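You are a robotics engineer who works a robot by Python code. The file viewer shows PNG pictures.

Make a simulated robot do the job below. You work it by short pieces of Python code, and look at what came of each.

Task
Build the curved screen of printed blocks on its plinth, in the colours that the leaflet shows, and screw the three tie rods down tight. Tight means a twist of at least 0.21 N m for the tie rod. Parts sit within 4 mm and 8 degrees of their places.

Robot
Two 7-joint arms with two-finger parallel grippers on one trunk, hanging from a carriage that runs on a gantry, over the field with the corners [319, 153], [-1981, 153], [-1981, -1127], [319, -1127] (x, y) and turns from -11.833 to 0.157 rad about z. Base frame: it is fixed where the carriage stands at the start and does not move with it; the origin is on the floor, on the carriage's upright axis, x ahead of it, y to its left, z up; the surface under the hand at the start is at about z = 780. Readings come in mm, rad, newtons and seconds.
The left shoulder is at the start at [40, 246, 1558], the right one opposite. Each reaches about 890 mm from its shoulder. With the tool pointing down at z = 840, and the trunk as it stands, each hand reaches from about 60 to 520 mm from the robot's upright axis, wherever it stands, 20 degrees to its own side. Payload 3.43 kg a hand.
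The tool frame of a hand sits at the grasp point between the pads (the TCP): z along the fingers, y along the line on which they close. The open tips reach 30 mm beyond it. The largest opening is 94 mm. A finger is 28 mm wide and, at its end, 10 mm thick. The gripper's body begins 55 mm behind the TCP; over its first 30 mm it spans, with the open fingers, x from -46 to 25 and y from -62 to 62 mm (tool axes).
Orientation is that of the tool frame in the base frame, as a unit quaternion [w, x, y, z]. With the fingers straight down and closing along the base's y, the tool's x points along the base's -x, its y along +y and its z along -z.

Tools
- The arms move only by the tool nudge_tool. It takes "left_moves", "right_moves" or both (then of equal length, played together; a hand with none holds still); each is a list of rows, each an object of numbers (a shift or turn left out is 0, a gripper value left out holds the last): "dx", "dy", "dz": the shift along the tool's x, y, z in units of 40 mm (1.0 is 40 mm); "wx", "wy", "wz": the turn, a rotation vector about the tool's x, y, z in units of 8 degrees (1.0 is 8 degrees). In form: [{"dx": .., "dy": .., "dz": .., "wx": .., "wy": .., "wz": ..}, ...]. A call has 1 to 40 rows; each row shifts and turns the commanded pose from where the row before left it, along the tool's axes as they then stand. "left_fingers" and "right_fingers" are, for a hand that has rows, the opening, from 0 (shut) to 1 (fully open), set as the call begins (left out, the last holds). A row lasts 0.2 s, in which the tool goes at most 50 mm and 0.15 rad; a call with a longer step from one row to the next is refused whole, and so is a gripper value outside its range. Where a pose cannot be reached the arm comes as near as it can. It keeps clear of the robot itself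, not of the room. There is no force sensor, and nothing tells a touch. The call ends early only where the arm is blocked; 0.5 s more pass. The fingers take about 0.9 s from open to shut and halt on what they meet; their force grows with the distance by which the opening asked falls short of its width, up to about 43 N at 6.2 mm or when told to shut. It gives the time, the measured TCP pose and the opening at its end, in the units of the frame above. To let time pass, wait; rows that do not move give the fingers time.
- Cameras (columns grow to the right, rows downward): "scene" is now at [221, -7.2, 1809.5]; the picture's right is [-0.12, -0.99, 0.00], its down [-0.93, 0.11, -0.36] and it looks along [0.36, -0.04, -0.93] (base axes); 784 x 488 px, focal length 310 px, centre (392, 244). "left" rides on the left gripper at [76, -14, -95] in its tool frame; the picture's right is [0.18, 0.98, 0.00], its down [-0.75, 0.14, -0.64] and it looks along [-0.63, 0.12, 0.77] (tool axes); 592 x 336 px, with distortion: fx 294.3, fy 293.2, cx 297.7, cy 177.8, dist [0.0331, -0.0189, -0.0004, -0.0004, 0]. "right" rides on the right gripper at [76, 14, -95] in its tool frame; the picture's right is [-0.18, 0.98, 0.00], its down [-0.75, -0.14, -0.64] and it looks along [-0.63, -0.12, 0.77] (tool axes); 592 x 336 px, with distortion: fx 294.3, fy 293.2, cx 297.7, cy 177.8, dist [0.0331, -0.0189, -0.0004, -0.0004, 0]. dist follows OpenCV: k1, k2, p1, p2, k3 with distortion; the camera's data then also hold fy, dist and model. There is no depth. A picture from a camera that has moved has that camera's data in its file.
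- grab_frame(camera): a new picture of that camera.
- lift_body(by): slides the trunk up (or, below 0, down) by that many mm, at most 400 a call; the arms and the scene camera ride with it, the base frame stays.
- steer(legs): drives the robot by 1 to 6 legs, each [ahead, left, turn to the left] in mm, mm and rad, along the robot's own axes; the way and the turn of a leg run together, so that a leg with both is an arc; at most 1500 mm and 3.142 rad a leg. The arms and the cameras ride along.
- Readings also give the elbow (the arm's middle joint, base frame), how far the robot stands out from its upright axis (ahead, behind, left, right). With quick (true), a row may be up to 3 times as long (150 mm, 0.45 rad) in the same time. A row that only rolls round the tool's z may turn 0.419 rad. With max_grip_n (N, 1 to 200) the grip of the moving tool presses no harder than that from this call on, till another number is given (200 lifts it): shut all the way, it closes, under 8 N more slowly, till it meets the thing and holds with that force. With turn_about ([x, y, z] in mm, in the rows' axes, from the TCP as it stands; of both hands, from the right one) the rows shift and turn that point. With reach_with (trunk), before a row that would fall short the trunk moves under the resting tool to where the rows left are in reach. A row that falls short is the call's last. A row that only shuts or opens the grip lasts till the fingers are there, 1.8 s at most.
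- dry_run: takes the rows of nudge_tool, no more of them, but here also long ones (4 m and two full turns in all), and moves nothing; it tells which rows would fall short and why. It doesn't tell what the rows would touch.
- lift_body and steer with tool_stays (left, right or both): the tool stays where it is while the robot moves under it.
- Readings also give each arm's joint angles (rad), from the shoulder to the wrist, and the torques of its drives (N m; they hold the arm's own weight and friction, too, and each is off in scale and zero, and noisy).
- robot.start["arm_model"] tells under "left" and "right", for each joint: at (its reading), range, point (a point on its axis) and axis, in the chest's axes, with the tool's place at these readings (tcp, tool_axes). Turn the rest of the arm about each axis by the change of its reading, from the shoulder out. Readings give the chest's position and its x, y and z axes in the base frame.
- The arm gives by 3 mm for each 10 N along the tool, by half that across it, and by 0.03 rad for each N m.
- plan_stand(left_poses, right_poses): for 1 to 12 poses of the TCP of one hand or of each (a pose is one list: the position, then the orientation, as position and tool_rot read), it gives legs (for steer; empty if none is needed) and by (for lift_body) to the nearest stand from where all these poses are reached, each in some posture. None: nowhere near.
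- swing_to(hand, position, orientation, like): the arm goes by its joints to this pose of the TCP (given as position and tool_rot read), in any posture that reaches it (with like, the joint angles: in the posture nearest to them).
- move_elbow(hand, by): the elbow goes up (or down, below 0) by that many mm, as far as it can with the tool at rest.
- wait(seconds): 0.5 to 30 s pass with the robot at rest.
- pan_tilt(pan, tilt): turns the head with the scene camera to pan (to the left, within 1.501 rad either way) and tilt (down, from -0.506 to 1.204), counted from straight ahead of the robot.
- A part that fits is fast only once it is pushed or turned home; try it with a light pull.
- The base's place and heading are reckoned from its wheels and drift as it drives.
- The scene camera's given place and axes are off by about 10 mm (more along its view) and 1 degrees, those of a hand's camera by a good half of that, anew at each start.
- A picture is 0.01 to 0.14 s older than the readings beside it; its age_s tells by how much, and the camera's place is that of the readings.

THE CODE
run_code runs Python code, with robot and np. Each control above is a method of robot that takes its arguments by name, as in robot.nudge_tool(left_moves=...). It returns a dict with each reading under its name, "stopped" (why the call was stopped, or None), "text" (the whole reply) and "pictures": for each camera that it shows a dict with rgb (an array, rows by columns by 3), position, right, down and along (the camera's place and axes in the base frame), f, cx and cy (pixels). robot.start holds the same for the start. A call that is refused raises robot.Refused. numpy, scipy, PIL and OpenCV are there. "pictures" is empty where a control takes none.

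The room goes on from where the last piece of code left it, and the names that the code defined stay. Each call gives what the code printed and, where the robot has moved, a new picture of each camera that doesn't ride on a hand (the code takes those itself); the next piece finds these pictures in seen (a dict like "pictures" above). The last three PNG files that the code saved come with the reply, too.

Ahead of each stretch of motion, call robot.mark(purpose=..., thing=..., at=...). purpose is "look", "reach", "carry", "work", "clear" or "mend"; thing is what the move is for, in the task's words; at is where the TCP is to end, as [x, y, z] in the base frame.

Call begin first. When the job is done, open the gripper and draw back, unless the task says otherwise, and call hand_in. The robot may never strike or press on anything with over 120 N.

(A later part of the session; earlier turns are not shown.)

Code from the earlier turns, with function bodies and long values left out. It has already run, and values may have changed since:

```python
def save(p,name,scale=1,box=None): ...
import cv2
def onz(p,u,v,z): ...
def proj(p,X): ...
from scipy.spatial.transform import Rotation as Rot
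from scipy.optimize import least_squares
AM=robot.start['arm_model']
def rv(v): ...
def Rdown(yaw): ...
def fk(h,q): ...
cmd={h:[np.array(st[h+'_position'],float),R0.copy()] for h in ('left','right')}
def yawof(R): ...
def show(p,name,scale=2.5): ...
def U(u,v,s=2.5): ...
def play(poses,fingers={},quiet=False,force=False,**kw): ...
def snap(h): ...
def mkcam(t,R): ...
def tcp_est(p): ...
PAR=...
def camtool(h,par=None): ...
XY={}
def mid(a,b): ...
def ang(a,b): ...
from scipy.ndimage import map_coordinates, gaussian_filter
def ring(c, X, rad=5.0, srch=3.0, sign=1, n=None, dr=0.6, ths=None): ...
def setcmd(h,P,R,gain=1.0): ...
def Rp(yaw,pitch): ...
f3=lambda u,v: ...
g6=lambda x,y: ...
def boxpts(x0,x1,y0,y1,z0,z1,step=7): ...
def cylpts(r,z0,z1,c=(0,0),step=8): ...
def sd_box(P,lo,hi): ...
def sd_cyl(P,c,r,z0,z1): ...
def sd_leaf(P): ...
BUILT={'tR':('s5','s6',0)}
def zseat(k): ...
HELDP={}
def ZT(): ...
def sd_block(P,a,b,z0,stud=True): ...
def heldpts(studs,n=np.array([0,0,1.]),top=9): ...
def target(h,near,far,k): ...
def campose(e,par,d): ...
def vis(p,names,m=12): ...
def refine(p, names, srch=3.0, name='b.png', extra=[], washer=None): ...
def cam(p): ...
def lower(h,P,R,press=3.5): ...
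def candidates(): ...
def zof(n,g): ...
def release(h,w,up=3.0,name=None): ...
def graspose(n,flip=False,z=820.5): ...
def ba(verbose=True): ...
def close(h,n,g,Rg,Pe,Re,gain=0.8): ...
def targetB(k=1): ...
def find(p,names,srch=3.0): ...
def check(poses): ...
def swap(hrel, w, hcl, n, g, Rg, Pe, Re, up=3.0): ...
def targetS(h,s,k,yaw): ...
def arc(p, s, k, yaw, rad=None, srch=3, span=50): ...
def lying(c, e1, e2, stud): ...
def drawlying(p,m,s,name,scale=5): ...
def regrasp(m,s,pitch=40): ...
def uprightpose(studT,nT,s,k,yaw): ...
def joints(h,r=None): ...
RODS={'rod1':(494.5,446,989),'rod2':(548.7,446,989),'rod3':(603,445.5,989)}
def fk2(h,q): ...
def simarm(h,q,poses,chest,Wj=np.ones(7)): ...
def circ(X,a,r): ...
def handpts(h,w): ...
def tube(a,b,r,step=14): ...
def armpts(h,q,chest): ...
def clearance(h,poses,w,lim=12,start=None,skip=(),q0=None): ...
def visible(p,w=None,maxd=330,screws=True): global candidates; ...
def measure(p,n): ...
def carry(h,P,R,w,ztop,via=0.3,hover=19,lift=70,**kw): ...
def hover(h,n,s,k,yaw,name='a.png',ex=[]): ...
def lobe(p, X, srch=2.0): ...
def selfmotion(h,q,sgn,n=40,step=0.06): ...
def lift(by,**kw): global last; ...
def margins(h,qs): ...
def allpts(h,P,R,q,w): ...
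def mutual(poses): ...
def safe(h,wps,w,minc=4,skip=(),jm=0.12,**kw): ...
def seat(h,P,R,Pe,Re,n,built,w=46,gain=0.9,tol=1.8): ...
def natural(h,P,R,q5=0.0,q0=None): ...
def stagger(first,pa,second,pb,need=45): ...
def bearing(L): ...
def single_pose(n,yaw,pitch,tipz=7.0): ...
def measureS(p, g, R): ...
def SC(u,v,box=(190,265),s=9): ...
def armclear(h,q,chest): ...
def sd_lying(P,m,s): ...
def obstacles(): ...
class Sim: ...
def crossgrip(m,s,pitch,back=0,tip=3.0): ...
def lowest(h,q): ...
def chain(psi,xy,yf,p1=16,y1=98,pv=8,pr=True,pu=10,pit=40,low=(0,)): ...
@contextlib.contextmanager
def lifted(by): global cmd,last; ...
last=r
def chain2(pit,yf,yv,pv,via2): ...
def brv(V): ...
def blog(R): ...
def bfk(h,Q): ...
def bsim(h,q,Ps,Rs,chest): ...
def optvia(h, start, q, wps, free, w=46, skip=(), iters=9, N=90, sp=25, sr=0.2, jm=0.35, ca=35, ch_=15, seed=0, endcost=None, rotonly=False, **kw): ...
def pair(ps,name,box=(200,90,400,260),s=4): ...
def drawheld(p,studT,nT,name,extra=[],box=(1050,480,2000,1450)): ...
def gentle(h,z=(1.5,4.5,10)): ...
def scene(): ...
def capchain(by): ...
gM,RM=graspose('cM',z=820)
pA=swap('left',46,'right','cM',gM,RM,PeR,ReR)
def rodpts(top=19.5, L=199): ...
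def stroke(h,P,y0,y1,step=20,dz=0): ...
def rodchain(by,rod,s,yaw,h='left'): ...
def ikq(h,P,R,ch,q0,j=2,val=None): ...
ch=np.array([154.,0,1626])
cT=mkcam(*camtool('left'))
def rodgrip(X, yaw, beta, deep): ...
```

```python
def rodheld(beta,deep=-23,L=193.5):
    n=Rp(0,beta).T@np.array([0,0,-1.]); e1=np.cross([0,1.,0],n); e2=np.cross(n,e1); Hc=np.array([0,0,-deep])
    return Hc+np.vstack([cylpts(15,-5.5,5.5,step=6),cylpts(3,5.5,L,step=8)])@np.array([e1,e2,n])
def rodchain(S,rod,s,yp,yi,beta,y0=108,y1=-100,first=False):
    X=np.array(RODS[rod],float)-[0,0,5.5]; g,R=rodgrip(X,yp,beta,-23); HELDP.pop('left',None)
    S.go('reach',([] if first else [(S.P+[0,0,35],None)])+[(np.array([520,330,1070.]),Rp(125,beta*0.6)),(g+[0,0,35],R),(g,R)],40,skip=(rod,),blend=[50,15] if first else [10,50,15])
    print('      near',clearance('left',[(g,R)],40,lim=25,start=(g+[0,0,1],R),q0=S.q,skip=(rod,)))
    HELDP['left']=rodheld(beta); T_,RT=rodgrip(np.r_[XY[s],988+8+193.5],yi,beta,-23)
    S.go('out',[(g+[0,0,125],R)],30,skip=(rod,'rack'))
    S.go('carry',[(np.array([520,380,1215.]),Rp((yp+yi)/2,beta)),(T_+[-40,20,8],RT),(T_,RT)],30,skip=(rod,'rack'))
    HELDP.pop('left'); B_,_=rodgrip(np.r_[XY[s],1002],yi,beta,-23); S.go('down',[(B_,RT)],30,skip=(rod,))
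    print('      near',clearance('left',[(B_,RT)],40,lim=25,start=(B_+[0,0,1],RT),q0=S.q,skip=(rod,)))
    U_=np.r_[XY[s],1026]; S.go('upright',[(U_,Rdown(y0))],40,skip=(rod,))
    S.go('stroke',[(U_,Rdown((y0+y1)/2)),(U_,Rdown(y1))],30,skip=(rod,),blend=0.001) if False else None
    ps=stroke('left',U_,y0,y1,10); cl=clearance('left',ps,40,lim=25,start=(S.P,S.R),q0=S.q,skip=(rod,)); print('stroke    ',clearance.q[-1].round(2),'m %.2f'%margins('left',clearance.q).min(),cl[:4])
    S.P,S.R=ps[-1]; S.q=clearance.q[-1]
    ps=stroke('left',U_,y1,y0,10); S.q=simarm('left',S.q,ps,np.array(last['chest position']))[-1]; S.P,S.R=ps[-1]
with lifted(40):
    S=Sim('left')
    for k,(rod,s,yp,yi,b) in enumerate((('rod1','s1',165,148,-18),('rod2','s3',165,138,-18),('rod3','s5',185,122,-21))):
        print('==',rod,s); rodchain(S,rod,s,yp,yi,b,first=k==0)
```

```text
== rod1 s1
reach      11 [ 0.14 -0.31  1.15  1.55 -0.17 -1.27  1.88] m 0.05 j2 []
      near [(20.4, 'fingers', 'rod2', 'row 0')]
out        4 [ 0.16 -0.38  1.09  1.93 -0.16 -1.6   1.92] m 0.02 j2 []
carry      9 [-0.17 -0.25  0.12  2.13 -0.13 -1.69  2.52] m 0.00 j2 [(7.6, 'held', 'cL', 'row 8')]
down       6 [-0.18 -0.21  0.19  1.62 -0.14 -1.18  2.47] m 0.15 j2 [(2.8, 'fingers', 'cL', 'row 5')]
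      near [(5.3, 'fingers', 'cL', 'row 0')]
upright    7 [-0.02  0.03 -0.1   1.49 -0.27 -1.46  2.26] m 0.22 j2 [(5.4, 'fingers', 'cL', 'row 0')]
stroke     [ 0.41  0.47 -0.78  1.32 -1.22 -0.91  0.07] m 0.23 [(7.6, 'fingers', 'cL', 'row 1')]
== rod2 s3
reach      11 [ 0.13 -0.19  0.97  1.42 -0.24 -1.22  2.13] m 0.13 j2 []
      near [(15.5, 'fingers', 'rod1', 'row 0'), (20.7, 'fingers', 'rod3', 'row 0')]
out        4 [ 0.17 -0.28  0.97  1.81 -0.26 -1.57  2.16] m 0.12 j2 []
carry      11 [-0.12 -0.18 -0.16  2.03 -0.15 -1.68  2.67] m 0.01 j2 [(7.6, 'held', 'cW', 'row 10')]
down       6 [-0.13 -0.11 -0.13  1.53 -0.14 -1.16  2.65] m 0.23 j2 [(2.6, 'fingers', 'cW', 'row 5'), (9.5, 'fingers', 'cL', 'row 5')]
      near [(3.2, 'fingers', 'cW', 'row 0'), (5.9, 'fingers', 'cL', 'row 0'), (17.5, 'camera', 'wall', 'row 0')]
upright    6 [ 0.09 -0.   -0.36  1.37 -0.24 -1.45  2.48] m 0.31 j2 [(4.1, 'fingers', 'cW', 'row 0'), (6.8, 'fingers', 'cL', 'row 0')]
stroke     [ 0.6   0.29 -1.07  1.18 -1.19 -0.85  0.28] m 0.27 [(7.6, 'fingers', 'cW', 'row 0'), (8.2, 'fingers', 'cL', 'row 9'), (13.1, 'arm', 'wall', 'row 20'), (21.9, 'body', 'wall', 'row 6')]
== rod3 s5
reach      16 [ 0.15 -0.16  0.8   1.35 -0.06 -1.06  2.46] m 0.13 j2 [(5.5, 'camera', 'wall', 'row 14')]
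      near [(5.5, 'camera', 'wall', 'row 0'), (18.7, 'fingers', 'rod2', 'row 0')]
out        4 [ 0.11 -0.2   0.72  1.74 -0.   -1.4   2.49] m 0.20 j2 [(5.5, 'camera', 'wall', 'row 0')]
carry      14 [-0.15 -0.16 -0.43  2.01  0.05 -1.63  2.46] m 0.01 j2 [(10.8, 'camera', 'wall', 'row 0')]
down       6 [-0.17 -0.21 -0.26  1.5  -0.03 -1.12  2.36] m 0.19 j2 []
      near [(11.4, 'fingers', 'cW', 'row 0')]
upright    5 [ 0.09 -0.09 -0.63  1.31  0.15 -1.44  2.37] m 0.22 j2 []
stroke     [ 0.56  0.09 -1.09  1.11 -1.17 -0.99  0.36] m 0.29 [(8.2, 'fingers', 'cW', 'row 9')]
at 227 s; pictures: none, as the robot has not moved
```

```python
def rodchain(S,rod,s,yp,yi,beta,y0=108,y1=-100,first=False,yv=165):
    X=np.array(RODS[rod],float)-[0,0,5.5]; g,R=rodgrip(X,yp,beta,-23); HELDP.pop('left',None)
    S.go('reach',([] if first else [(S.P+[0,0,35],None)])+[(np.array([520,310,1075.]),Rp(yv,beta*0.4)),(g+[0,0,35],R),(g,R)],40,skip=(rod,),blend=[50,15] if first else [10,50,15])
    print('      near',clearance('left',[(g,R)],40,lim=25,start=(g+[0,0,1],R),q0=S.q,skip=(rod,)))
    HELDP['left']=rodheld(beta); T_,RT=rodgrip(np.r_[XY[s],988+8+193.5],yi,beta,-23)
    S.go('out',[(g+[0,0,125],R)],30,skip=(rod,'rack'))
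    S.go('carry',[(np.array([530,380,1200.]),Rp(yp-8,beta)),(T_+[-30,30,8],Rp(yi+3,beta)),(T_,RT)],30,skip=(rod,'rack'))
    HELDP.pop('left'); B_,_=rodgrip(np.r_[XY[s],1002],yi,beta,-23); S.go('down',[(B_,RT)],30,skip=(rod,))
    print('      near',clearance('left',[(B_,RT)],40,lim=25,start=(B_+[0,0,1],RT),q0=S.q,skip=(rod,)))
    U_=np.r_[XY[s],1026]; S.go('upright',[((B_+U_)/2,Rp(y0+15,beta*0.7)),(U_,Rdown(y0))],40,skip=(rod,))
    ps=stroke('left',U_,y0,y1,10); cl=clearance('left',ps,40,lim=25,start=(S.P,S.R),q0=S.q,skip=(rod,)); print('stroke    ',clearance.q[-1].round(2),'m %.2f'%margins('left',clearance.q).min(),cl[:4])
    S.P,S.R=ps[-1]; S.q=clearance.q[-1]
    ps=stroke('left',U_,y1,y0,10); S.q=simarm('left',S.q,ps,np.array(last['chest position']))[-1]; S.P,S.R=ps[-1]
with lifted(40):
    S=Sim('left')
    for k,(rod,s,yp,yi,b) in enumerate((('rod1','s1',205,172,-18),('rod2','s3',202,160,-18),('rod3','s5',202,144,-21))):
        print('==',rod,s); rodchain(S,rod,s,yp,yi,b,first=k==0)
```

```text
== rod1 s1
reach      14 [-0.01 -0.34  0.87  1.61  0.12 -1.06  2.54] m 0.06 j2 []
      near [(16.7, 'fingers', 'rod2', 'row 0')]
out        4 [-0.14 -0.28  0.64  1.99  0.32 -1.4   2.55] m 0.06 j2 []
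carry      8 [-0.18  0.09 -0.22  2.15  0.28 -1.64  2.97] m 0.04 j7 [(7.6, 'held', 'cL', 'row 7')]
down       6 [-0.22 -0.11 -0.03  1.64  0.15 -1.1   2.85] m 0.06 j7 [(2.8, 'fingers', 'cL', 'row 5')]
      near [(4.7, 'fingers', 'cL', 'row 0')]
upright    10 [-0.    0.05 -0.09  1.47 -0.45 -1.45  2.42] m 0.19 j7 [(4.7, 'fingers', 'cL', 'row 3')]
stroke     [ 0.46  0.5  -0.88  1.32 -1.21 -0.85  0.13] m 0.23 [(7.6, 'fingers', 'cL', 'row 1')]
== rod2 s3
reach      15 [-0.06 -0.12  0.62  1.49 -0.03 -1.07  2.92] m 0.08 j7 []
      near [(12.9, 'fingers', 'rod1', 'row 0'), (17.7, 'fingers', 'rod3', 'row 0')]
out        4 [-0.09 -0.14  0.6   1.88 -0.02 -1.42  2.93] m 0.07 j7 []
carry      10 [-0.04  0.11 -0.49  2.04  0.32 -1.65  2.98] m 0.00 j7 [(7.6, 'held', 'cW', 'row 9'), (10.0, 'held', 'cL', 'row 6')]
down       6 [-0.14 -0.07 -0.3   1.54  0.19 -1.11  2.88] m 0.04 j7 [(2.6, 'fingers', 'cW', 'row 5'), (11.3, 'fingers', 'cL', 'row 5')]
      near [(2.6, 'fingers', 'cW', 'row 0'), (6.6, 'fingers', 'cL', 'row 0'), (16.0, 'camera', 'wall', 'row 0')]
upright    9 [ 0.09  0.   -0.36  1.36 -0.28 -1.45  2.52] m 0.16 j7 [(2.7, 'fingers', 'cW', 'row 0'), (6.1, 'fingers', 'cL', 'row 1')]
stroke     [ 0.61  0.3  -1.09  1.18 -1.19 -0.84  0.3 ] m 0.27 [(7.6, 'fingers', 'cW', 'row 0'), (8.2, 'fingers', 'cL', 'row 9'), (12.2, 'arm', 'wall', 'row 20'), (21.9, 'body', 'wall', 'row 6')]
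== rod3 s5
reach      15 [ 0.05 -0.09  0.58  1.36  0.05 -1.    2.87] m 0.13 j7 [(7.8, 'camera', 'wall', 'row 13')]
      near [(7.8, 'camera', 'wall', 'row 0'), (12.2, 'fingers', 'rod2', 'row 0')]
out        4 [ 0.   -0.09  0.5   1.76  0.13 -1.35  2.88] m 0.12 j7 [(7.8, 'camera', 'wall', 'row 0')]
carry      13 [-0.03  0.08 -0.71  2.02  0.31 -1.58  2.93] m 0.00 j7 []
down       6 [-0.15 -0.07 -0.51  1.52  0.15 -1.05  2.84] m 0.09 j7 [(9.3, 'fingers', 'cW', 'row 5')]
      near [(5.1, 'fingers', 'cW', 'row 0')]
upright    7 [ 0.11 -0.06 -0.62  1.32 -0.12 -1.44  2.62] m 0.19 j7 [(6.1, 'fingers', 'cW', 'row 0')]
stroke     [ 0.66  0.1  -1.25  1.11 -1.18 -0.86  0.49] m 0.29 [(8.2, 'fingers', 'cW', 'row 9')]
at 227 s; pictures: none, as the robot has not moved
```

```python
def rodchain(S,rod,s,yp,yi,beta=9.3,deep=-3,y0=105,y1=-105,first=False):
    X=np.array(RODS[rod],float)-[0,0,5.5]; g,R=rodgrip(X,yp,beta,deep); HELDP.pop('left',None)
    S.go('reach',([(np.array([520,290,1065.]),Rp(75,5))] if first else [(S.P+[0,0,35],None),(np.array([520,310,1075.]),Rp(-10,5))])+[(g+[0,0,55],R)],42,skip=(),blend=[50] if first else [10,50])
    S.go('grip',[(g,R)],42,skip=(rod,))
    if first:
        ql,dz=lowest('left',S.q); S.q=simarm('left',0.75*ql+0.25*S.q,[(g,R)],np.array(last['chest position']))[0]; print('  elbow',round(dz),ql.round(2),S.q.round(2))
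    print('      near',clearance('left',[(g,R)],42,lim=25,start=(g+[0,0,1],R),q0=S.q,skip=(rod,)))
    HELDP['left']=rodheld(beta,deep); T_,RT=rodgrip(np.r_[XY[s],988+6+193.5],yi,beta,deep)
    S.go('out',[(g+[0,0,125],R)],30,skip=(rod,'rack'))
    S.go('carry',[(np.array([510,370,1150.]),Rp(yp-8,beta+6)),(T_+[-45,30,2],Rp(yi+3,beta+3)),(T_,RT)],30,skip=(rod,'rack'))
    HELDP.pop('left'); B_,_=rodgrip(np.r_[XY[s],1019],yi,beta,deep); S.go('down',[(B_,RT)],30,skip=(rod,))
    U_=np.r_[XY[s],1026]; S.go('upright',[(U_,Rdown(y0))],40,skip=(rod,))
    ps=stroke('left',U_,y0,y1,10); cl=clearance('left',ps,40,lim=25,start=(S.P,S.R),q0=S.q,skip=(rod,)); print('stroke    ',clearance.q[-1].round(2),'m %.2f'%margins('left',clearance.q).min(),cl[:4])
    S.P,S.R=ps[-1]; S.q=clearance.q[-1]
with lifted(40):
    S=Sim('left')
    for k,(rod,s,yp,yi) in enumerate((('rod1','s1',25,-5),('rod2','s3',15,-18),('rod3','s5',5,-32))):
        print('==',rod,s); rodchain(S,rod,s,yp,yi,first=k==0)
```

```text
== rod1 s1
reach      13 [-0.23  0.3   0.4   1.59 -0.95 -1.14  1.05] m 0.42 j2 []
grip       2 [-0.23  0.37  0.24  1.42 -0.69 -0.99  0.94] m 0.66 j5 []
  elbow -28 [-0.11 -0.08  0.62  1.48 -0.07 -1.18 -0.12] [-0.15  0.    0.55  1.47 -0.26 -1.17  0.14]
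      near [(14.6, 'fingers', 'rod2', 'row 0')]
out        4 [-0.11 -0.14  0.71  1.87 -0.4  -1.53  0.11] m 0.26 j2 []
carry      8 [-0.1  -0.12  0.05  2.01 -0.48 -1.77  0.31] m 0.22 j2 [(5.6, 'held', 'cL', 'row 7')]
down       6 [-0.08  0.15 -0.19  1.55 -0.37 -1.26  0.49] m 0.30 j6 [(1.7, 'fingers', 'cL', 'row 5')]
upright    16 [-0.01 -0.07 -0.16  1.46  0.56 -1.44  1.44] m 0.33 j2 [(2.7, 'fingers', 'cL', 'row 0')]
stroke     [ 0.16  0.23 -0.25  1.35 -1.13 -1.28 -0.5 ] m 0.34 [(7.6, 'fingers', 'cL', 'row 1')]
== rod2 s3
reach      18 [-0.06  0.13  0.52  1.49 -0.67 -1.28  0.42] m 0.08 j5 []
grip       2 [-0.06  0.21  0.38  1.3  -0.53 -1.1   0.4 ] m 0.58 j2 []
      near [(17.8, 'fingers', 'rod1', 'row 0'), (18.3, 'fingers', 'rod3', 'row 0')]
out        4 [ 0.04 -0.03  0.73  1.68 -0.87 -1.53  0.4 ] m 0.38 j2 []
carry      11 [ 0.02 -0.27  0.    1.84 -1.04 -1.83  0.68] m 0.11 j2 [(5.6, 'held', 'cW', 'row 10'), (7.1, 'held', 'cL', 'row 6')]
down       6 [ 0.18  0.23 -0.6   1.4  -0.69 -1.18  0.95] m 0.19 j2 [(1.7, 'fingers', 'cW', 'row 5'), (11.3, 'fingers', 'cL', 'row 5')]
upright    17 [ 0.07 -0.06 -0.38  1.37  0.24 -1.45  1.98] m 0.34 j2 [(2.0, 'fingers', 'cW', 'row 0'), (6.0, 'fingers', 'cL', 'row 4')]
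stroke     [ 0.45  0.23 -0.77  1.18 -1.18 -1.07 -0.02] m 0.28 [(7.6, 'fingers', 'cW', 'row 0'), (8.2, 'fingers', 'cL', 'row 8'), (21.9, 'body', 'wall', 'row 14'), (30.9, 'arm', 'wall', 'row 20')]
== rod3 s5
reach      18 [ 0.12  0.55  0.02  1.23 -1.01 -0.93  0.99] m 0.00 j5 [(10.8, 'arm', 'wallL', 'row 17')]
grip       2 [ 0.16  0.53 -0.09  1.04 -0.79 -0.82  0.83] m 0.57 j5 [(16.3, 'arm', 'wallL', 'row 0')]
      near [(22.0, 'arm', 'wallL', 'row 0'), (22.1, 'fingers', 'rod2', 'row 0'), (23.1, 'body', 'wall', 'row 0')]
out        4 [ 0.14  0.53  0.17  1.38 -1.38 -1.05  1.25] m 0.09 j5 [(-1.6, 'arm', 'wallL', 'row 3')]
carry      13 [ 1.05  0.26 -1.5   1.72 -1.45 -0.63  2.38] m 0.00 j5 [(-5.1, 'arm', 'frame', 'row 6'), (9.8, 'arm', 'wallL', 'row 5')]
down       6 [ 0.85  0.2  -1.69  1.3  -0.9  -0.66  1.89] m 0.08 j5 [(9.7, 'fingers', 'cW', 'row 5')]
upright    19 [ 0.18 -0.02 -0.61  1.27 -0.56 -1.41  3.  ] m 0.00 j7 [(5.3, 'fingers', 'cW', 'row 0')]
stroke     [ 0.81  0.11 -1.52  1.12 -1.14 -0.65  0.59] m 0.09 [(8.2, 'fingers', 'cW', 'row 14'), (30.7, 'arm', 'wall', 'row 20')]
at 227 s; pictures: none, as the robot has not moved
```

```python
HELDP.pop('left',None)
BETA,DEEP=9.5,2
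with lifted(40):
    g1,R1=rodgrip(np.array(RODS['rod1'],float)-[0,0,5.5],25,BETA,DEEP); h1=g1-62*R1[:,2]; print(g1,h1)
    W=[(np.array([530,250,1060.]),Rp(95,8)),(np.array([490,380,1065.]),rv([0.2,0,0])@Rp(50,5)),(h1,R1)]
    WL=optvia('left',cmd['left'],last['left_joint angles'],W,[0,1],w=46,ca=45,iters=9,N=90,sr=0.18,sp=20,jm=0.33,ch_=25,endcost=lambda Q:10*np.abs(Q[:,4]+0.15))
    S=Sim('left'); S.go('reach',WL,46); print([q.round(2) for q in clearance.q[::2]]); S.go('grip',[(g1,R1)],44,skip=('rod1',))
    P56,R56=target('right','s5','s6',4); P0=cmd['right'][0]
    WR=[(P0+[5,0,45],RM),(np.array([450,-20,1015.]),Rdown(-38)),(P56+[-35,0,46],Rdown(-62)),(P56+[0,0,40],R56),(P56+[0,0,19],R56)]
    S=Sim('right'); S.go('cap',WR,25,blend=[30,50,25,12],vmax=36); print(P56,yawof(R56))
```

```text
[494.8  446.14 981.53] [ 485.52  441.81 1042.68]
opt cost 19.7 margin 0.33 arm 40 handviol 0.0 len 11.5 [([515.0, 232.0, 1094.0], 98, [-0.01, -0.15]), ([494.0, 417.0, 1105.0], 42, [-0.01, -0.06])]
reach      13 [-0.23  0.11  0.55  1.65 -0.77 -1.25  0.69] m 0.33 j2 []
[array([-0.03,  0.04, -0.2 ,  1.56, -0.06, -1.53,  2.19]), array([-0.18,  0.15, -0.16,  1.83, -0.17, -1.65,  2.03]), array([-0.23,  0.09,  0.07,  1.88, -0.34, -1.64,  1.68]), array([-0.21, -0.01,  0.32,  1.87, -0.51, -1.63,  1.3 ]), array([-0.13, -0.07,  0.56,  1.83, -0.67, -1.64,  0.94]), array([-0.16,  0.  ,  0.62,  1.73, -0.78, -1.45,  0.75]), array([-0.23,  0.11,  0.55,  1.65, -0.77, -1.25,  0.69])]
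grip       2 [-0.21  0.22  0.37  1.42 -0.56 -1.06  0.65] m 0.58 j2 []
cap        12 [ 0.11 -0.04 -0.54  1.29 -0.13 -1.4   1.82] m 0.36 j2 []
[552.28 -29.12 992.51] -65.68968529636355
at 227 s; pictures: none, as the robot has not moved
```

```python
robot.mark(purpose='carry',thing='terracotta cap to s5-s6',at=P56.tolist())
r=lift(39); assert r['right_width']>20,'lost'
pa=safe('left',WL,46,minc=8,jm=0.25)
pb=safe('right',WR,25,minc=8,jm=0.25,blend=[30,50,25,12],vmax=36); print(mutual({'left':pa,'right':pb}))
r=play({'left':pa,'right':pb})
p,Pe,Re=hover('right','cM','s5',4,yawof(R56),'a.png')
pL=snap('left'); show(pL,'c.png',2.5)
```

```text
left pos [ 577.3  174.8 1031.6] d [-1.26  1.46 -0.11] drot(deg) [ 0.1  -0.06 -0.22] yaw 114.3 w 45.8 elb [227.8, 244.9, 1286.2] q [0.016, 0.012, -0.173, 1.464, -0.154, -1.475, 2.32]
right pos [416.2  -7.7 858.2] d [ 1.01  0.34 -0.8 ] drot(deg) [ 0.11 -0.12  0.34] yaw -0.3 w 25.4 elb [274.1, -233.8, 1296.0] q [0.199, 0.038, -1.11, 0.846, -0.307, -0.874, 1.349]
 t 228.4 chest [153.5, 1.0, 1625.0] stopped None
left 13 rows; clearance [] end q [-0.24  0.16  0.51  1.64 -0.84 -1.22  0.82] margin 0.32 j2
right 12 rows; clearance [] end q [ 0.11 -0.03 -0.54  1.29 -0.18 -1.4   1.87] margin 0.37 j2
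(np.float64(127.3), 2)
left pos [ 485.5  444.3 1041.8] d [-0.02  2.49 -0.88] drot(deg) [-0.21 -0.06  0.01] yaw 25.1 w 45.8 elb [145.0, 311.0, 1293.4] q [-0.23, 0.148, 0.524, 1.639, -0.834, -1.232, 0.789]
right pos [ 553.4  -29.5 1012.1] d [ 1.12 -0.38  0.59] drot(deg) [0.19 0.29 0.18] yaw -65.5 w 25.3 elb [259.7, -218.4, 1294.4] q [0.11, -0.033, -0.525, 1.295, -0.199, -1.405, 1.868]
 t 231.5 chest [153.5, 1.0, 1624.6] stopped None
 in hand [[28.0, 0.4, 3.9], [-26.0, 0.1, 3.9]] L 54.7
no marks [ 0.89 -0.2   0.15]
 rim offset [ 0.  -1.1] 0.35
at 231 s; pictures: scene, b.png, a.png, c.png
```

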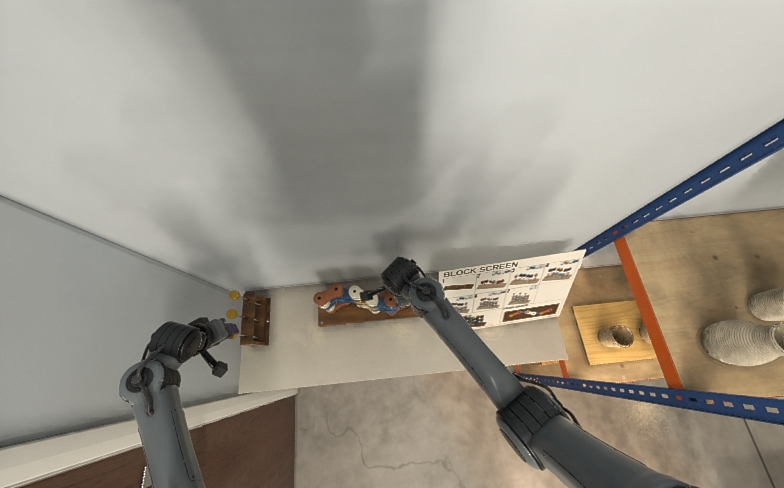

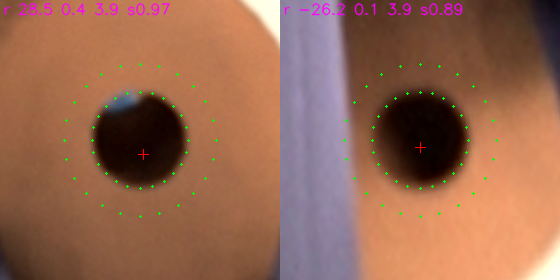

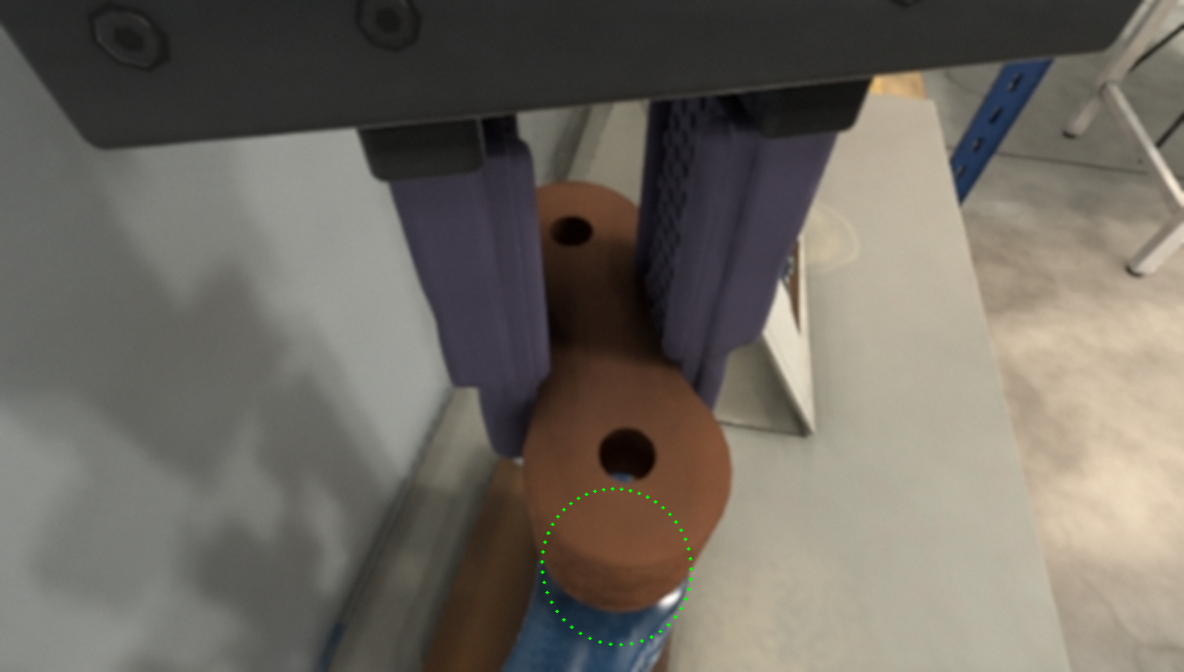

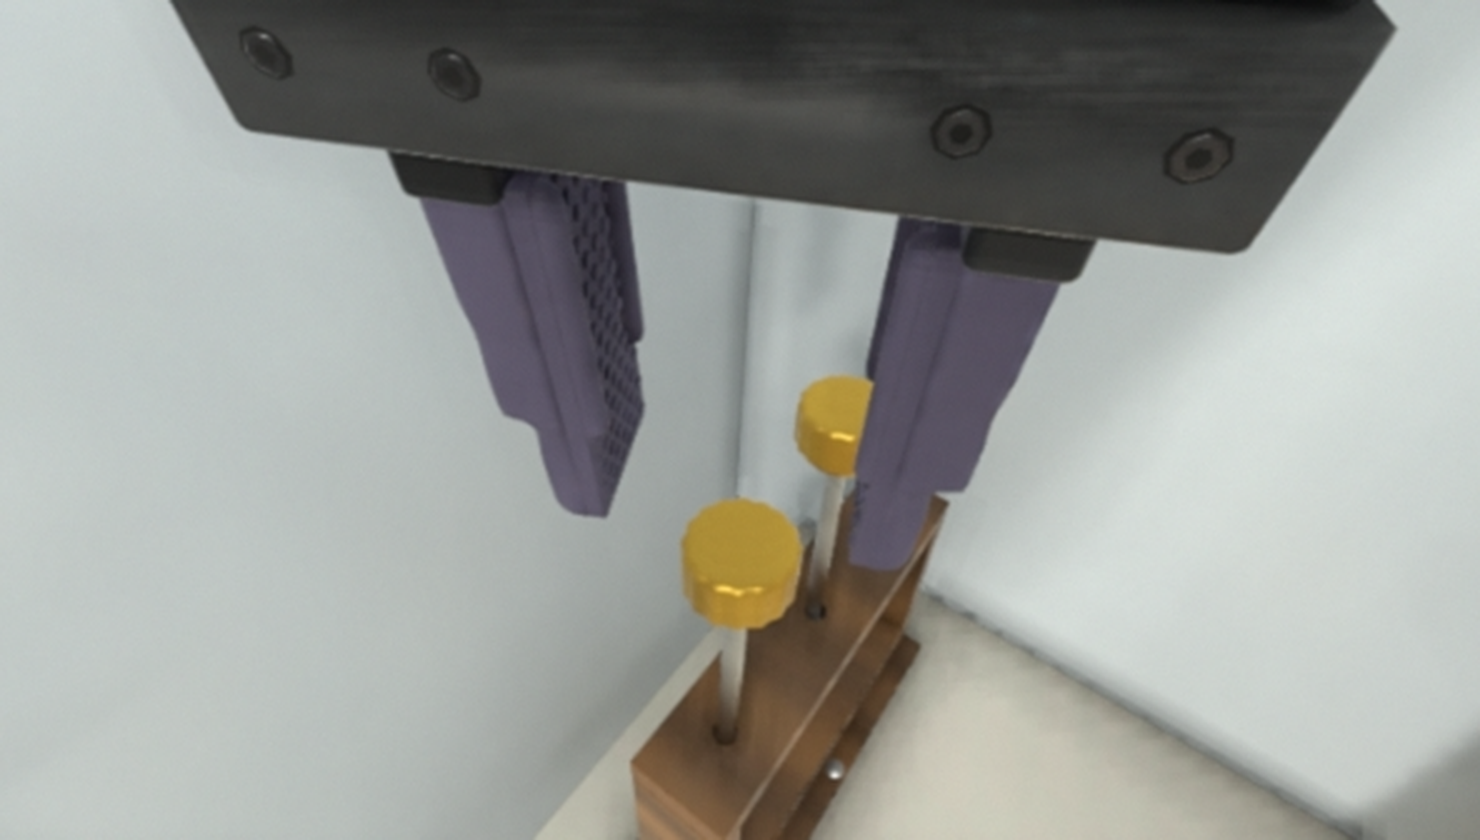

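```python
pair([pA,p],'a.png',box=(210,70,400,320),s=3.5)
cR=mkcam(*camtool('right'))
for q_ in (pA,p):
    c_=dict(cR); c_['rgb']=q_['rgb']; c_.pop('_g',None)
    for z in (2.5,3.9,5.5):
        o=[ring(c_,np.array([x,0,z]),4.8,4)[0] for x in (27,-27)]; print(z,np.round(o,1).tolist(),'L %.1f'%(o[0][0]-o[1][0]))
save(np.ascontiguousarray(pL['rgb'][::-1,::-1]),'c.png',7,(245,140,385,336))
```

```text
2.5 [[27.9, 0.2, 2.5], [-25.0, 0.1, 2.5]] L 52.9
3.9 [[27.2, -0.1, 3.9], [-26.5, -0.2, 3.9]] L 53.7
5.5 [[26.5, -0.4, 5.5], [-28.2, -0.5, 5.5]] L 54.7
2.5 [[29.1, 0.7, 2.5], [-24.6, 0.4, 2.5]] L 53.7
3.9 [[28.5, 0.4, 3.9], [-26.1, 0.2, 3.9]] L 54.6
5.5 [[27.7, 0.1, 5.5], [-27.9, -0.2, 5.5]] L 55.6
at 231 s; pictures: a.png, c.png
```

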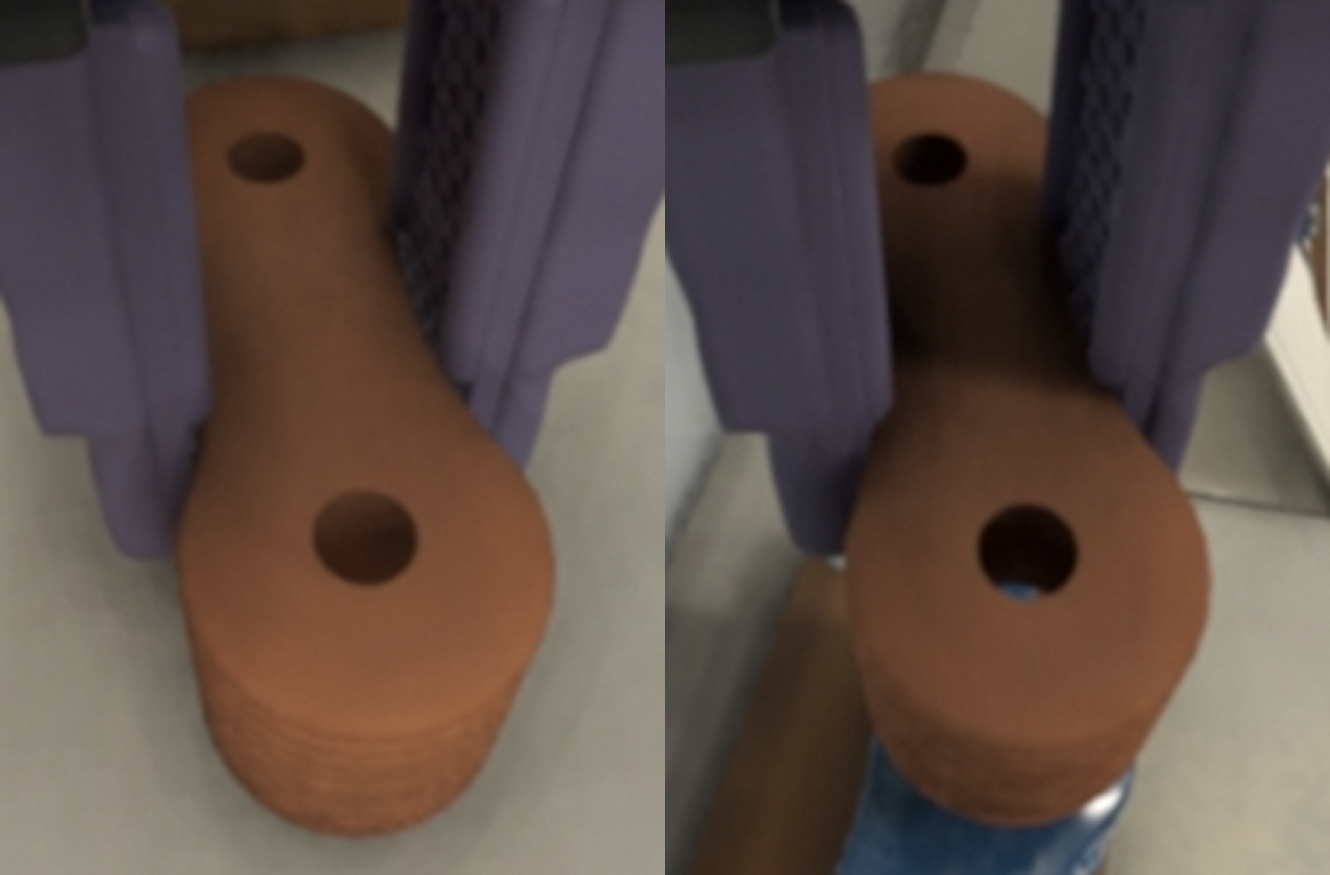

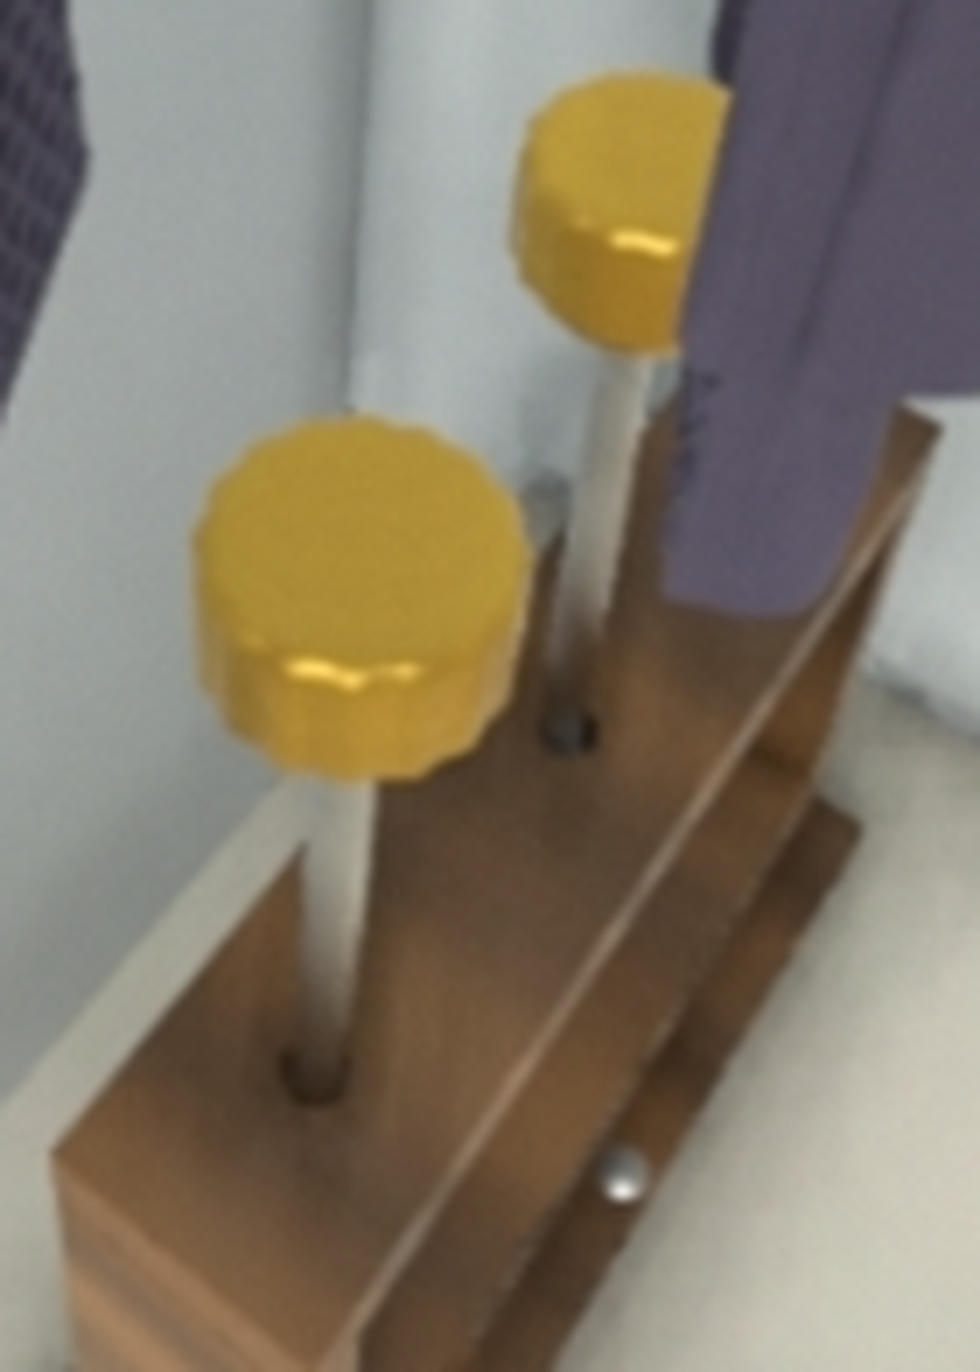

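```python
from scipy.optimize import minimize
def capfit(p,x0,z0,show_=None):
    c=mkcam(*camtool(p['hand'])); im=gaussian_filter(p['rgb'].astype(float),(0.6,0.6,0))
    def circ_(cx,z,r,a0,a1,n=24):
        t=np.radians(np.linspace(a0,a1,n)); d=np.c_[np.cos(t),np.sin(t),0*t]; return np.array([cx,0,z])+r*d,d
    F=[circ_(27,0,4.8,0,345),circ_(-27,0,4.8,0,345),circ_(27,35,17.4,-45,45),circ_(-27,1.0,17.4,150,215),circ_(27,1.5,17.7,75,110,10),circ_(27,1.5,17.7,-100,-70,10)]
    def T(x,X): return (X-[0,0,18])@rv([0,-x[3]/100,x[4]/100]).T+[x[0],x[1],x[2]+18+z0]
    def f(x):
        s=0
        for X,d in F:
            a,b=[proj(c,T(x,X+k*d)) for k in (0.5,-0.5)]
            g=np.array([map_coordinates(im[...,j],[a[:,1],a[:,0]],order=1)-map_coordinates(im[...,j],[b[:,1],b[:,0]],order=1) for j in range(3)]); s+=np.sqrt(np.linalg.norm(g,axis=0)).sum()
        return -s
    best=min((minimize(f,np.array(x),method='Nelder-Mead',options=dict(initial_simplex=np.array(x)+np.vstack([np.zeros(5),np.diag([.6,.5,.8,1.5,1])]),maxiter=600)) for x in x0),key=lambda s:s.fun); x=best.x
    if show_:
        big=cv2.resize(np.ascontiguousarray(p['rgb'][::-1,::-1]),None,fx=5,fy=5,interpolation=cv2.INTER_CUBIC)
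        for X,d in F:
            for q in (np.array([591,335])-proj(c,T(x,X))+.5)*5-.5: cv2.circle(big,(int(q[0]*8),int(q[1]*8)),12,(0,255,0),-1,cv2.LINE_AA,3)
        save(big[400:1600,1150:1950],show_)
    return x,best.fun
xa,fa=capfit(pA,[[0,0,0,0,0]],3.9,'b.png'); xb,fb=capfit(p,[[-1.1,0,2.2,5.4,0],[0.5,0,0,0,0],[0,0,1,3,0]],3.9,'a.png'); print(xa,fa,xb,fb)
```

```text
[ 0.84 -0.1  -0.6  -0.81  0.39] -677.8426954714897 [-0.56 -0.16  1.47  4.68  0.37] -780.1244059560512
at 231 s; pictures: b.png, a.png
```

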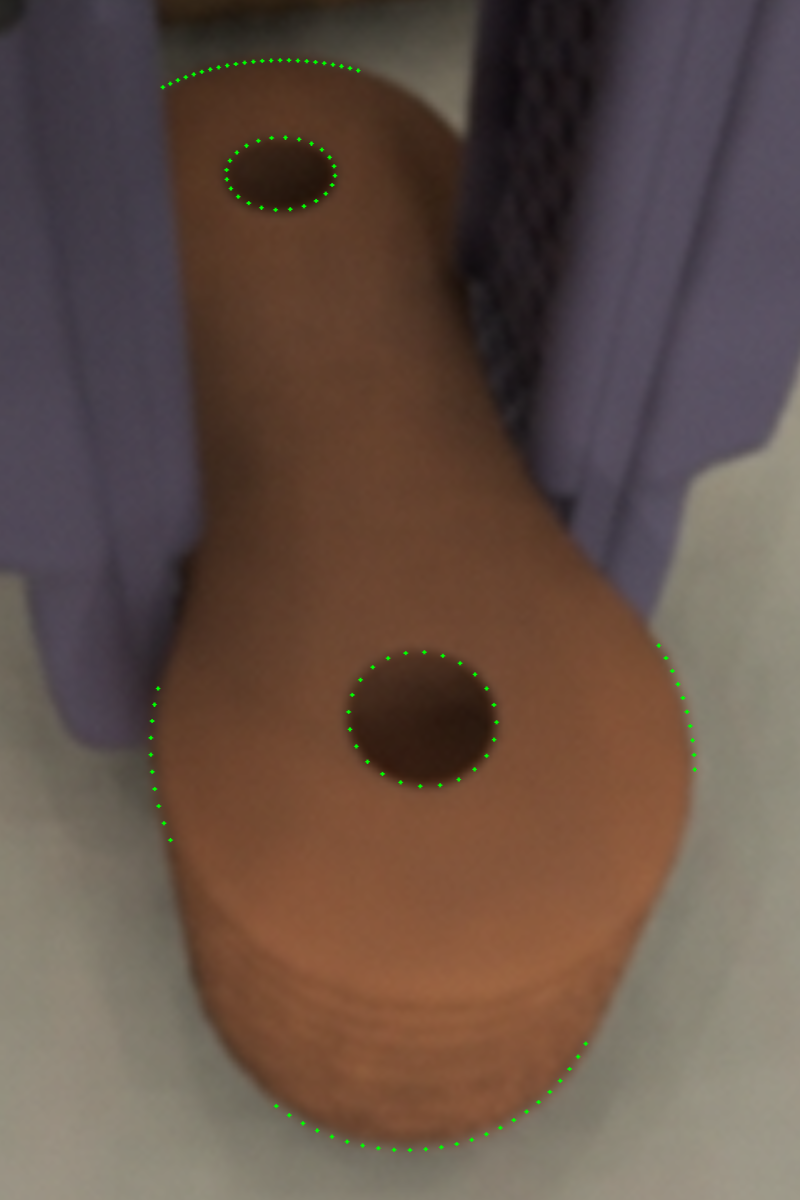

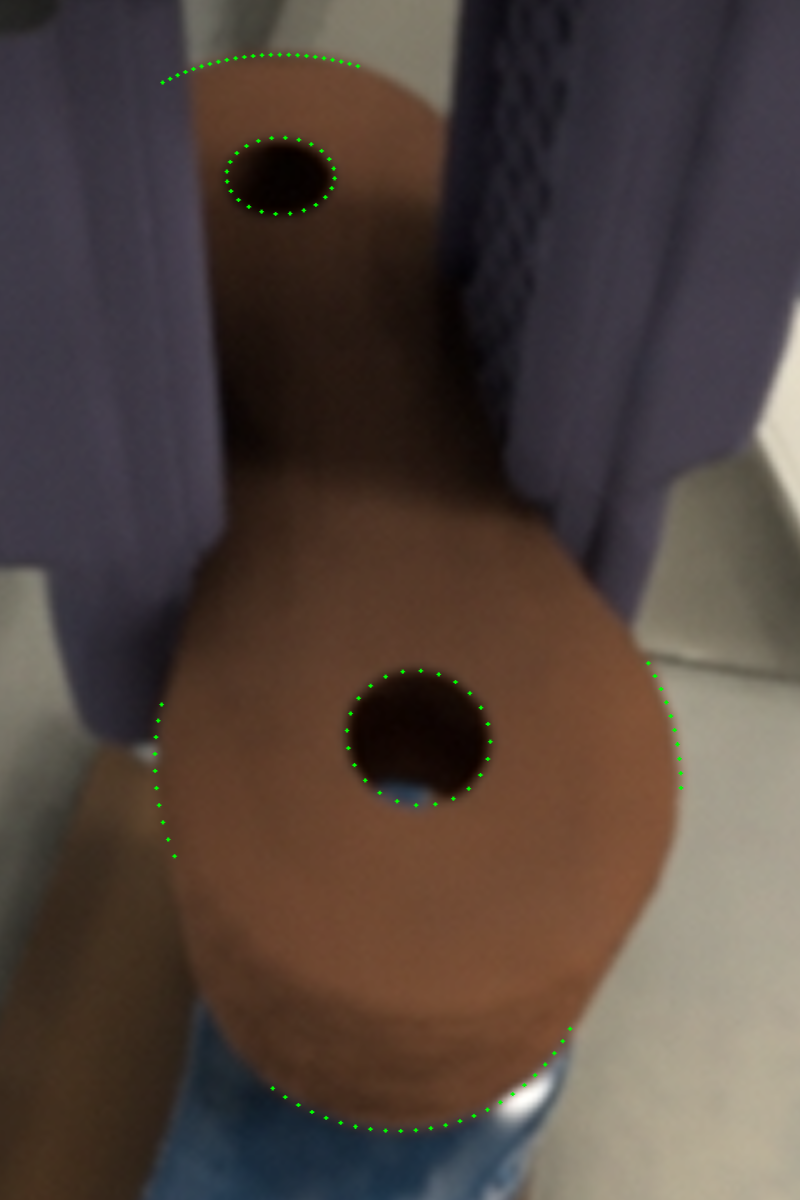

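```python
Rcap=rv([0,-(xb[3]-xa[3])/100,0.002]); cc=np.array([0.4+xb[0]-xa[0],-0.15,3.9+18+xb[2]-xa[2]])
Rfin=Rdown(ang('s6','s5'))@Rcap.T; Pfin=np.r_[mid('s5','s6'),PAR['g'][1]+28.3+144-18]-Rfin@cc; print(Pfin,P56)
try:
    Pe2,Re2=tcp_est(p); print(Pe2-cmd['right'][0])
except Exception as e: print(e)
setcmd('right',Pe,Re,0.8)
robot.mark(purpose='carry',thing='terracotta cap to s5-s6',at=Pfin.tolist())
r=play({'right':[(Pfin+[0,0,z],Rfin) for z in (15,11,6,1,-2.5)]},quiet=True)
p=snap('right'); print('seat',tcp_est(p)[0]-Pfin); xc,fc=capfit(p,[xb,xa],3.9); print(xc-xb); show(p,'a.png',2)
```

```text
[552.24 -29.04 994.59] [552.28 -29.12 992.51]
[ 0.89 -0.2   0.15]
seat [ 0.81  0.25 -0.88]
[-0.03  0.05  0.   -0.24 -0.35]
at 233 s; pictures: scene, a.png
```

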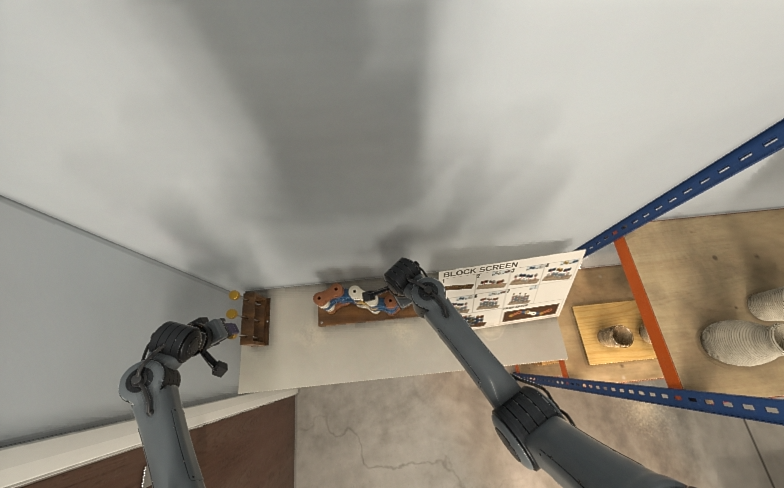

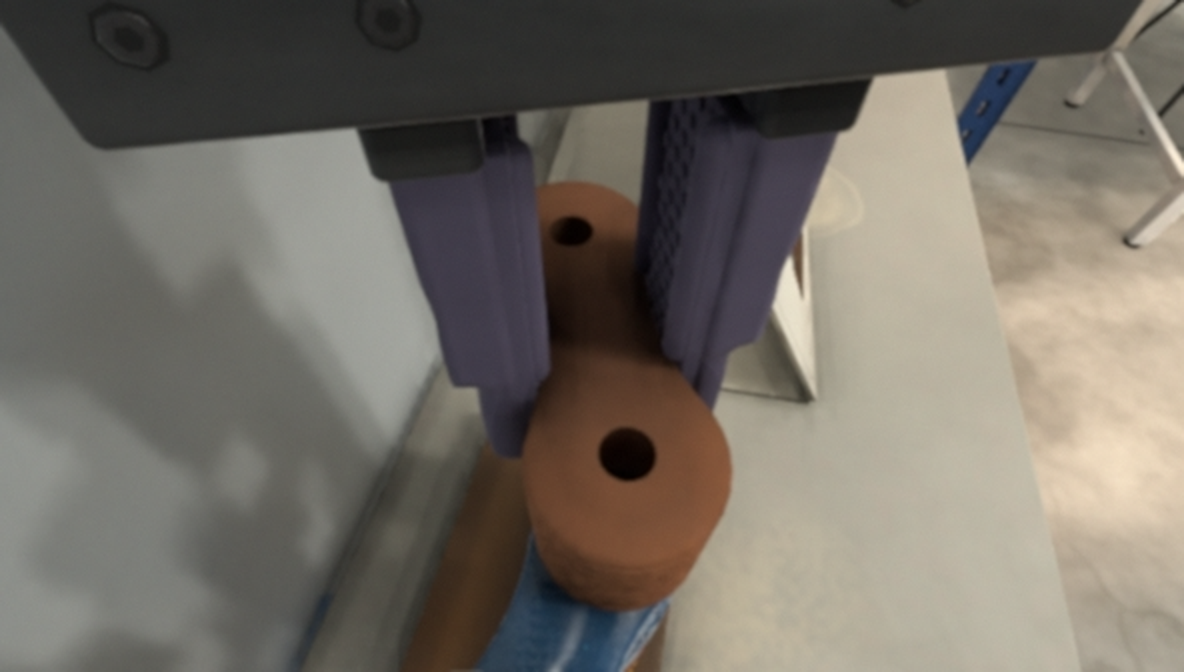

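```python
robot.mark(purpose='clear',thing='terracotta cap just set',at=[385,-110,1030])
release('right',46,up=3.0); BUILT['cM']=('s5','s6',4)
def goldmask(p):
    im=p['rgb'].astype(float); s=im.sum(2)+1e-6; return gaussian_filter(((im[...,0]+im[...,1])/2-im[...,2])/s*3,0.5)
def headfit(p,X0,r0=13.5,t0=14,free=(0,1,3,4),c=None,name=None,ang=None):
    # silhouette of a short upright cylinder; X0: centre of its top
    c=c or cam(p); G=goldmask(p); C=np.array(c['position']); x0=np.r_[X0,r0,t0]
    def pts(x,k):
        a0=np.arctan2(*(C-x[:3])[[1,0]]); out=[]
        for (lo,hi,z) in ang or ((95,265,0),(-80,80,1)):
            t=a0+np.radians(np.linspace(lo,hi,int((hi-lo)/5)+1)); out.append(np.c_[x[0]+(x[3]+k-0.4)*np.cos(t),x[1]+(x[3]+k-0.4)*np.sin(t),0*t+x[2]-(0.4-k*0.6 if z==0 else x[4]-0.4+k*0.6)])
        return proj(c,np.vstack(out))
    def full(y): x=x0.copy(); x[list(free)]=y; return x
    def f(y,k):
        x=full(y); a,b=pts(x,-k),pts(x,k); d=map_coordinates(G,[a[:,1],a[:,0]],order=1,mode='nearest')-map_coordinates(G,[b[:,1],b[:,0]],order=1,mode='nearest'); return -np.mean(np.sign(d)*np.abs(d)**0.7)
    y=x0[list(free)]
    for k in (2.5,1.2,0.6): y=minimize(f,y,args=(k,),method='Nelder-Mead',options=dict(initial_simplex=y+np.vstack([0*y,np.eye(len(y))*k*0.6]))).x
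    x=full(y)
    if name:
        big=cv2.resize(np.ascontiguousarray(p['rgb'][::-1,::-1]),None,fx=6,fy=6,interpolation=cv2.INTER_CUBIC); uv=(np.array([591,335])-pts(x,0)+.5)*6-.5
        for q in uv: cv2.circle(big,(int(q[0]*8),int(q[1]*8)),12,(255,0,0),-1,cv2.LINE_AA,3)
        lo=np.maximum(uv.min(0)-170,0).astype(int); hi=(uv.max(0)+170).astype(int); save(big[lo[1]:hi[1],lo[0]:hi[0]],name)
    return x,round(-f(y,0.6),2)
PeL,ReL=refine(pL,['kR'],name=None)
for z in (985,989,993): print(headfit(pL,[494.5,446,z],name='b.png' if z==989 else None))
c=cam(pL); print('hole1',onz(c,*U(724,736),892),onz(c,*U(724,736),900),'hole2',onz(c,*U(816,610),892),onz(c,*U(816,610),900))
Pk,Rk=np.array([385,-115,1030.]),Rp(45,25); Pn=cmd['right'][0]
WR=optvia('right',cmd['right'],last['right_joint angles'],[(Pn+[0,0,42],Rfin),(np.array([460,-70,1045.]),Rp(-15,15)),(Pk,Rk)],[1],w=60,ca=40,iters=6,N=70,sr=0.2,sp=20,jm=0.35,ch_=25,blend=[12,50])
pb=safe('right',WR,46,minc=4,jm=0.0,blend=[12,50]); print([q.round(2) for q in clearance.q[::3]])
```

```text
right open 46.5
refined [ 485.17  442.22 1042.43] shift [-0.8  -2.03 -0.2  -0.4   0.25 -0.12] res {'kR': 0.25} vs cmd [-0.36  0.4  -0.25]
(array([497.13, 447.54, 985.  ,  13.37,  16.71]), np.float64(0.49))
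(array([494.49, 445.85, 989.  ,  13.03,  16.12]), np.float64(0.5))
(array([491.91, 444.26, 993.  ,  12.6 ,  15.9 ]), np.float64(0.51))
hole1 [493.5  445.75 892.  ] [490.47 443.83 900.  ] hole2 [549.59 446.04 892.  ] [544.63 444.11 900.  ]
opt cost 15.3 margin 0.34 arm 47 handviol 0.0 len 14.6 [([493.0, -75.0, 1061.0], -8, [-0.22, -0.11])]
right 17 rows; clearance [(8.0, 'fingers', 'cM', 'row 0')] end q [ 0.1   0.83 -1.32  1.93 -0.03 -0.79  0.68] margin 0.34 j2
[array([ 0.08, -0.06, -0.45,  1.32, -0.23, -1.42,  1.83]), array([ 0.  ,  0.05, -0.51,  1.54, -0.39, -1.43,  1.68]), array([-0.04,  0.21, -0.59,  1.69, -0.52, -1.33,  1.54]), array([-0.02,  0.44, -0.77,  1.81, -0.54, -1.16,  1.4 ]), array([ 0.06,  0.68, -1.08,  1.9 , -0.29, -0.97,  1.11]), array([ 0.1 ,  0.82, -1.3 ,  1.93, -0.05, -0.81,  0.72])]
at 233 s; pictures: scene, b.png
```

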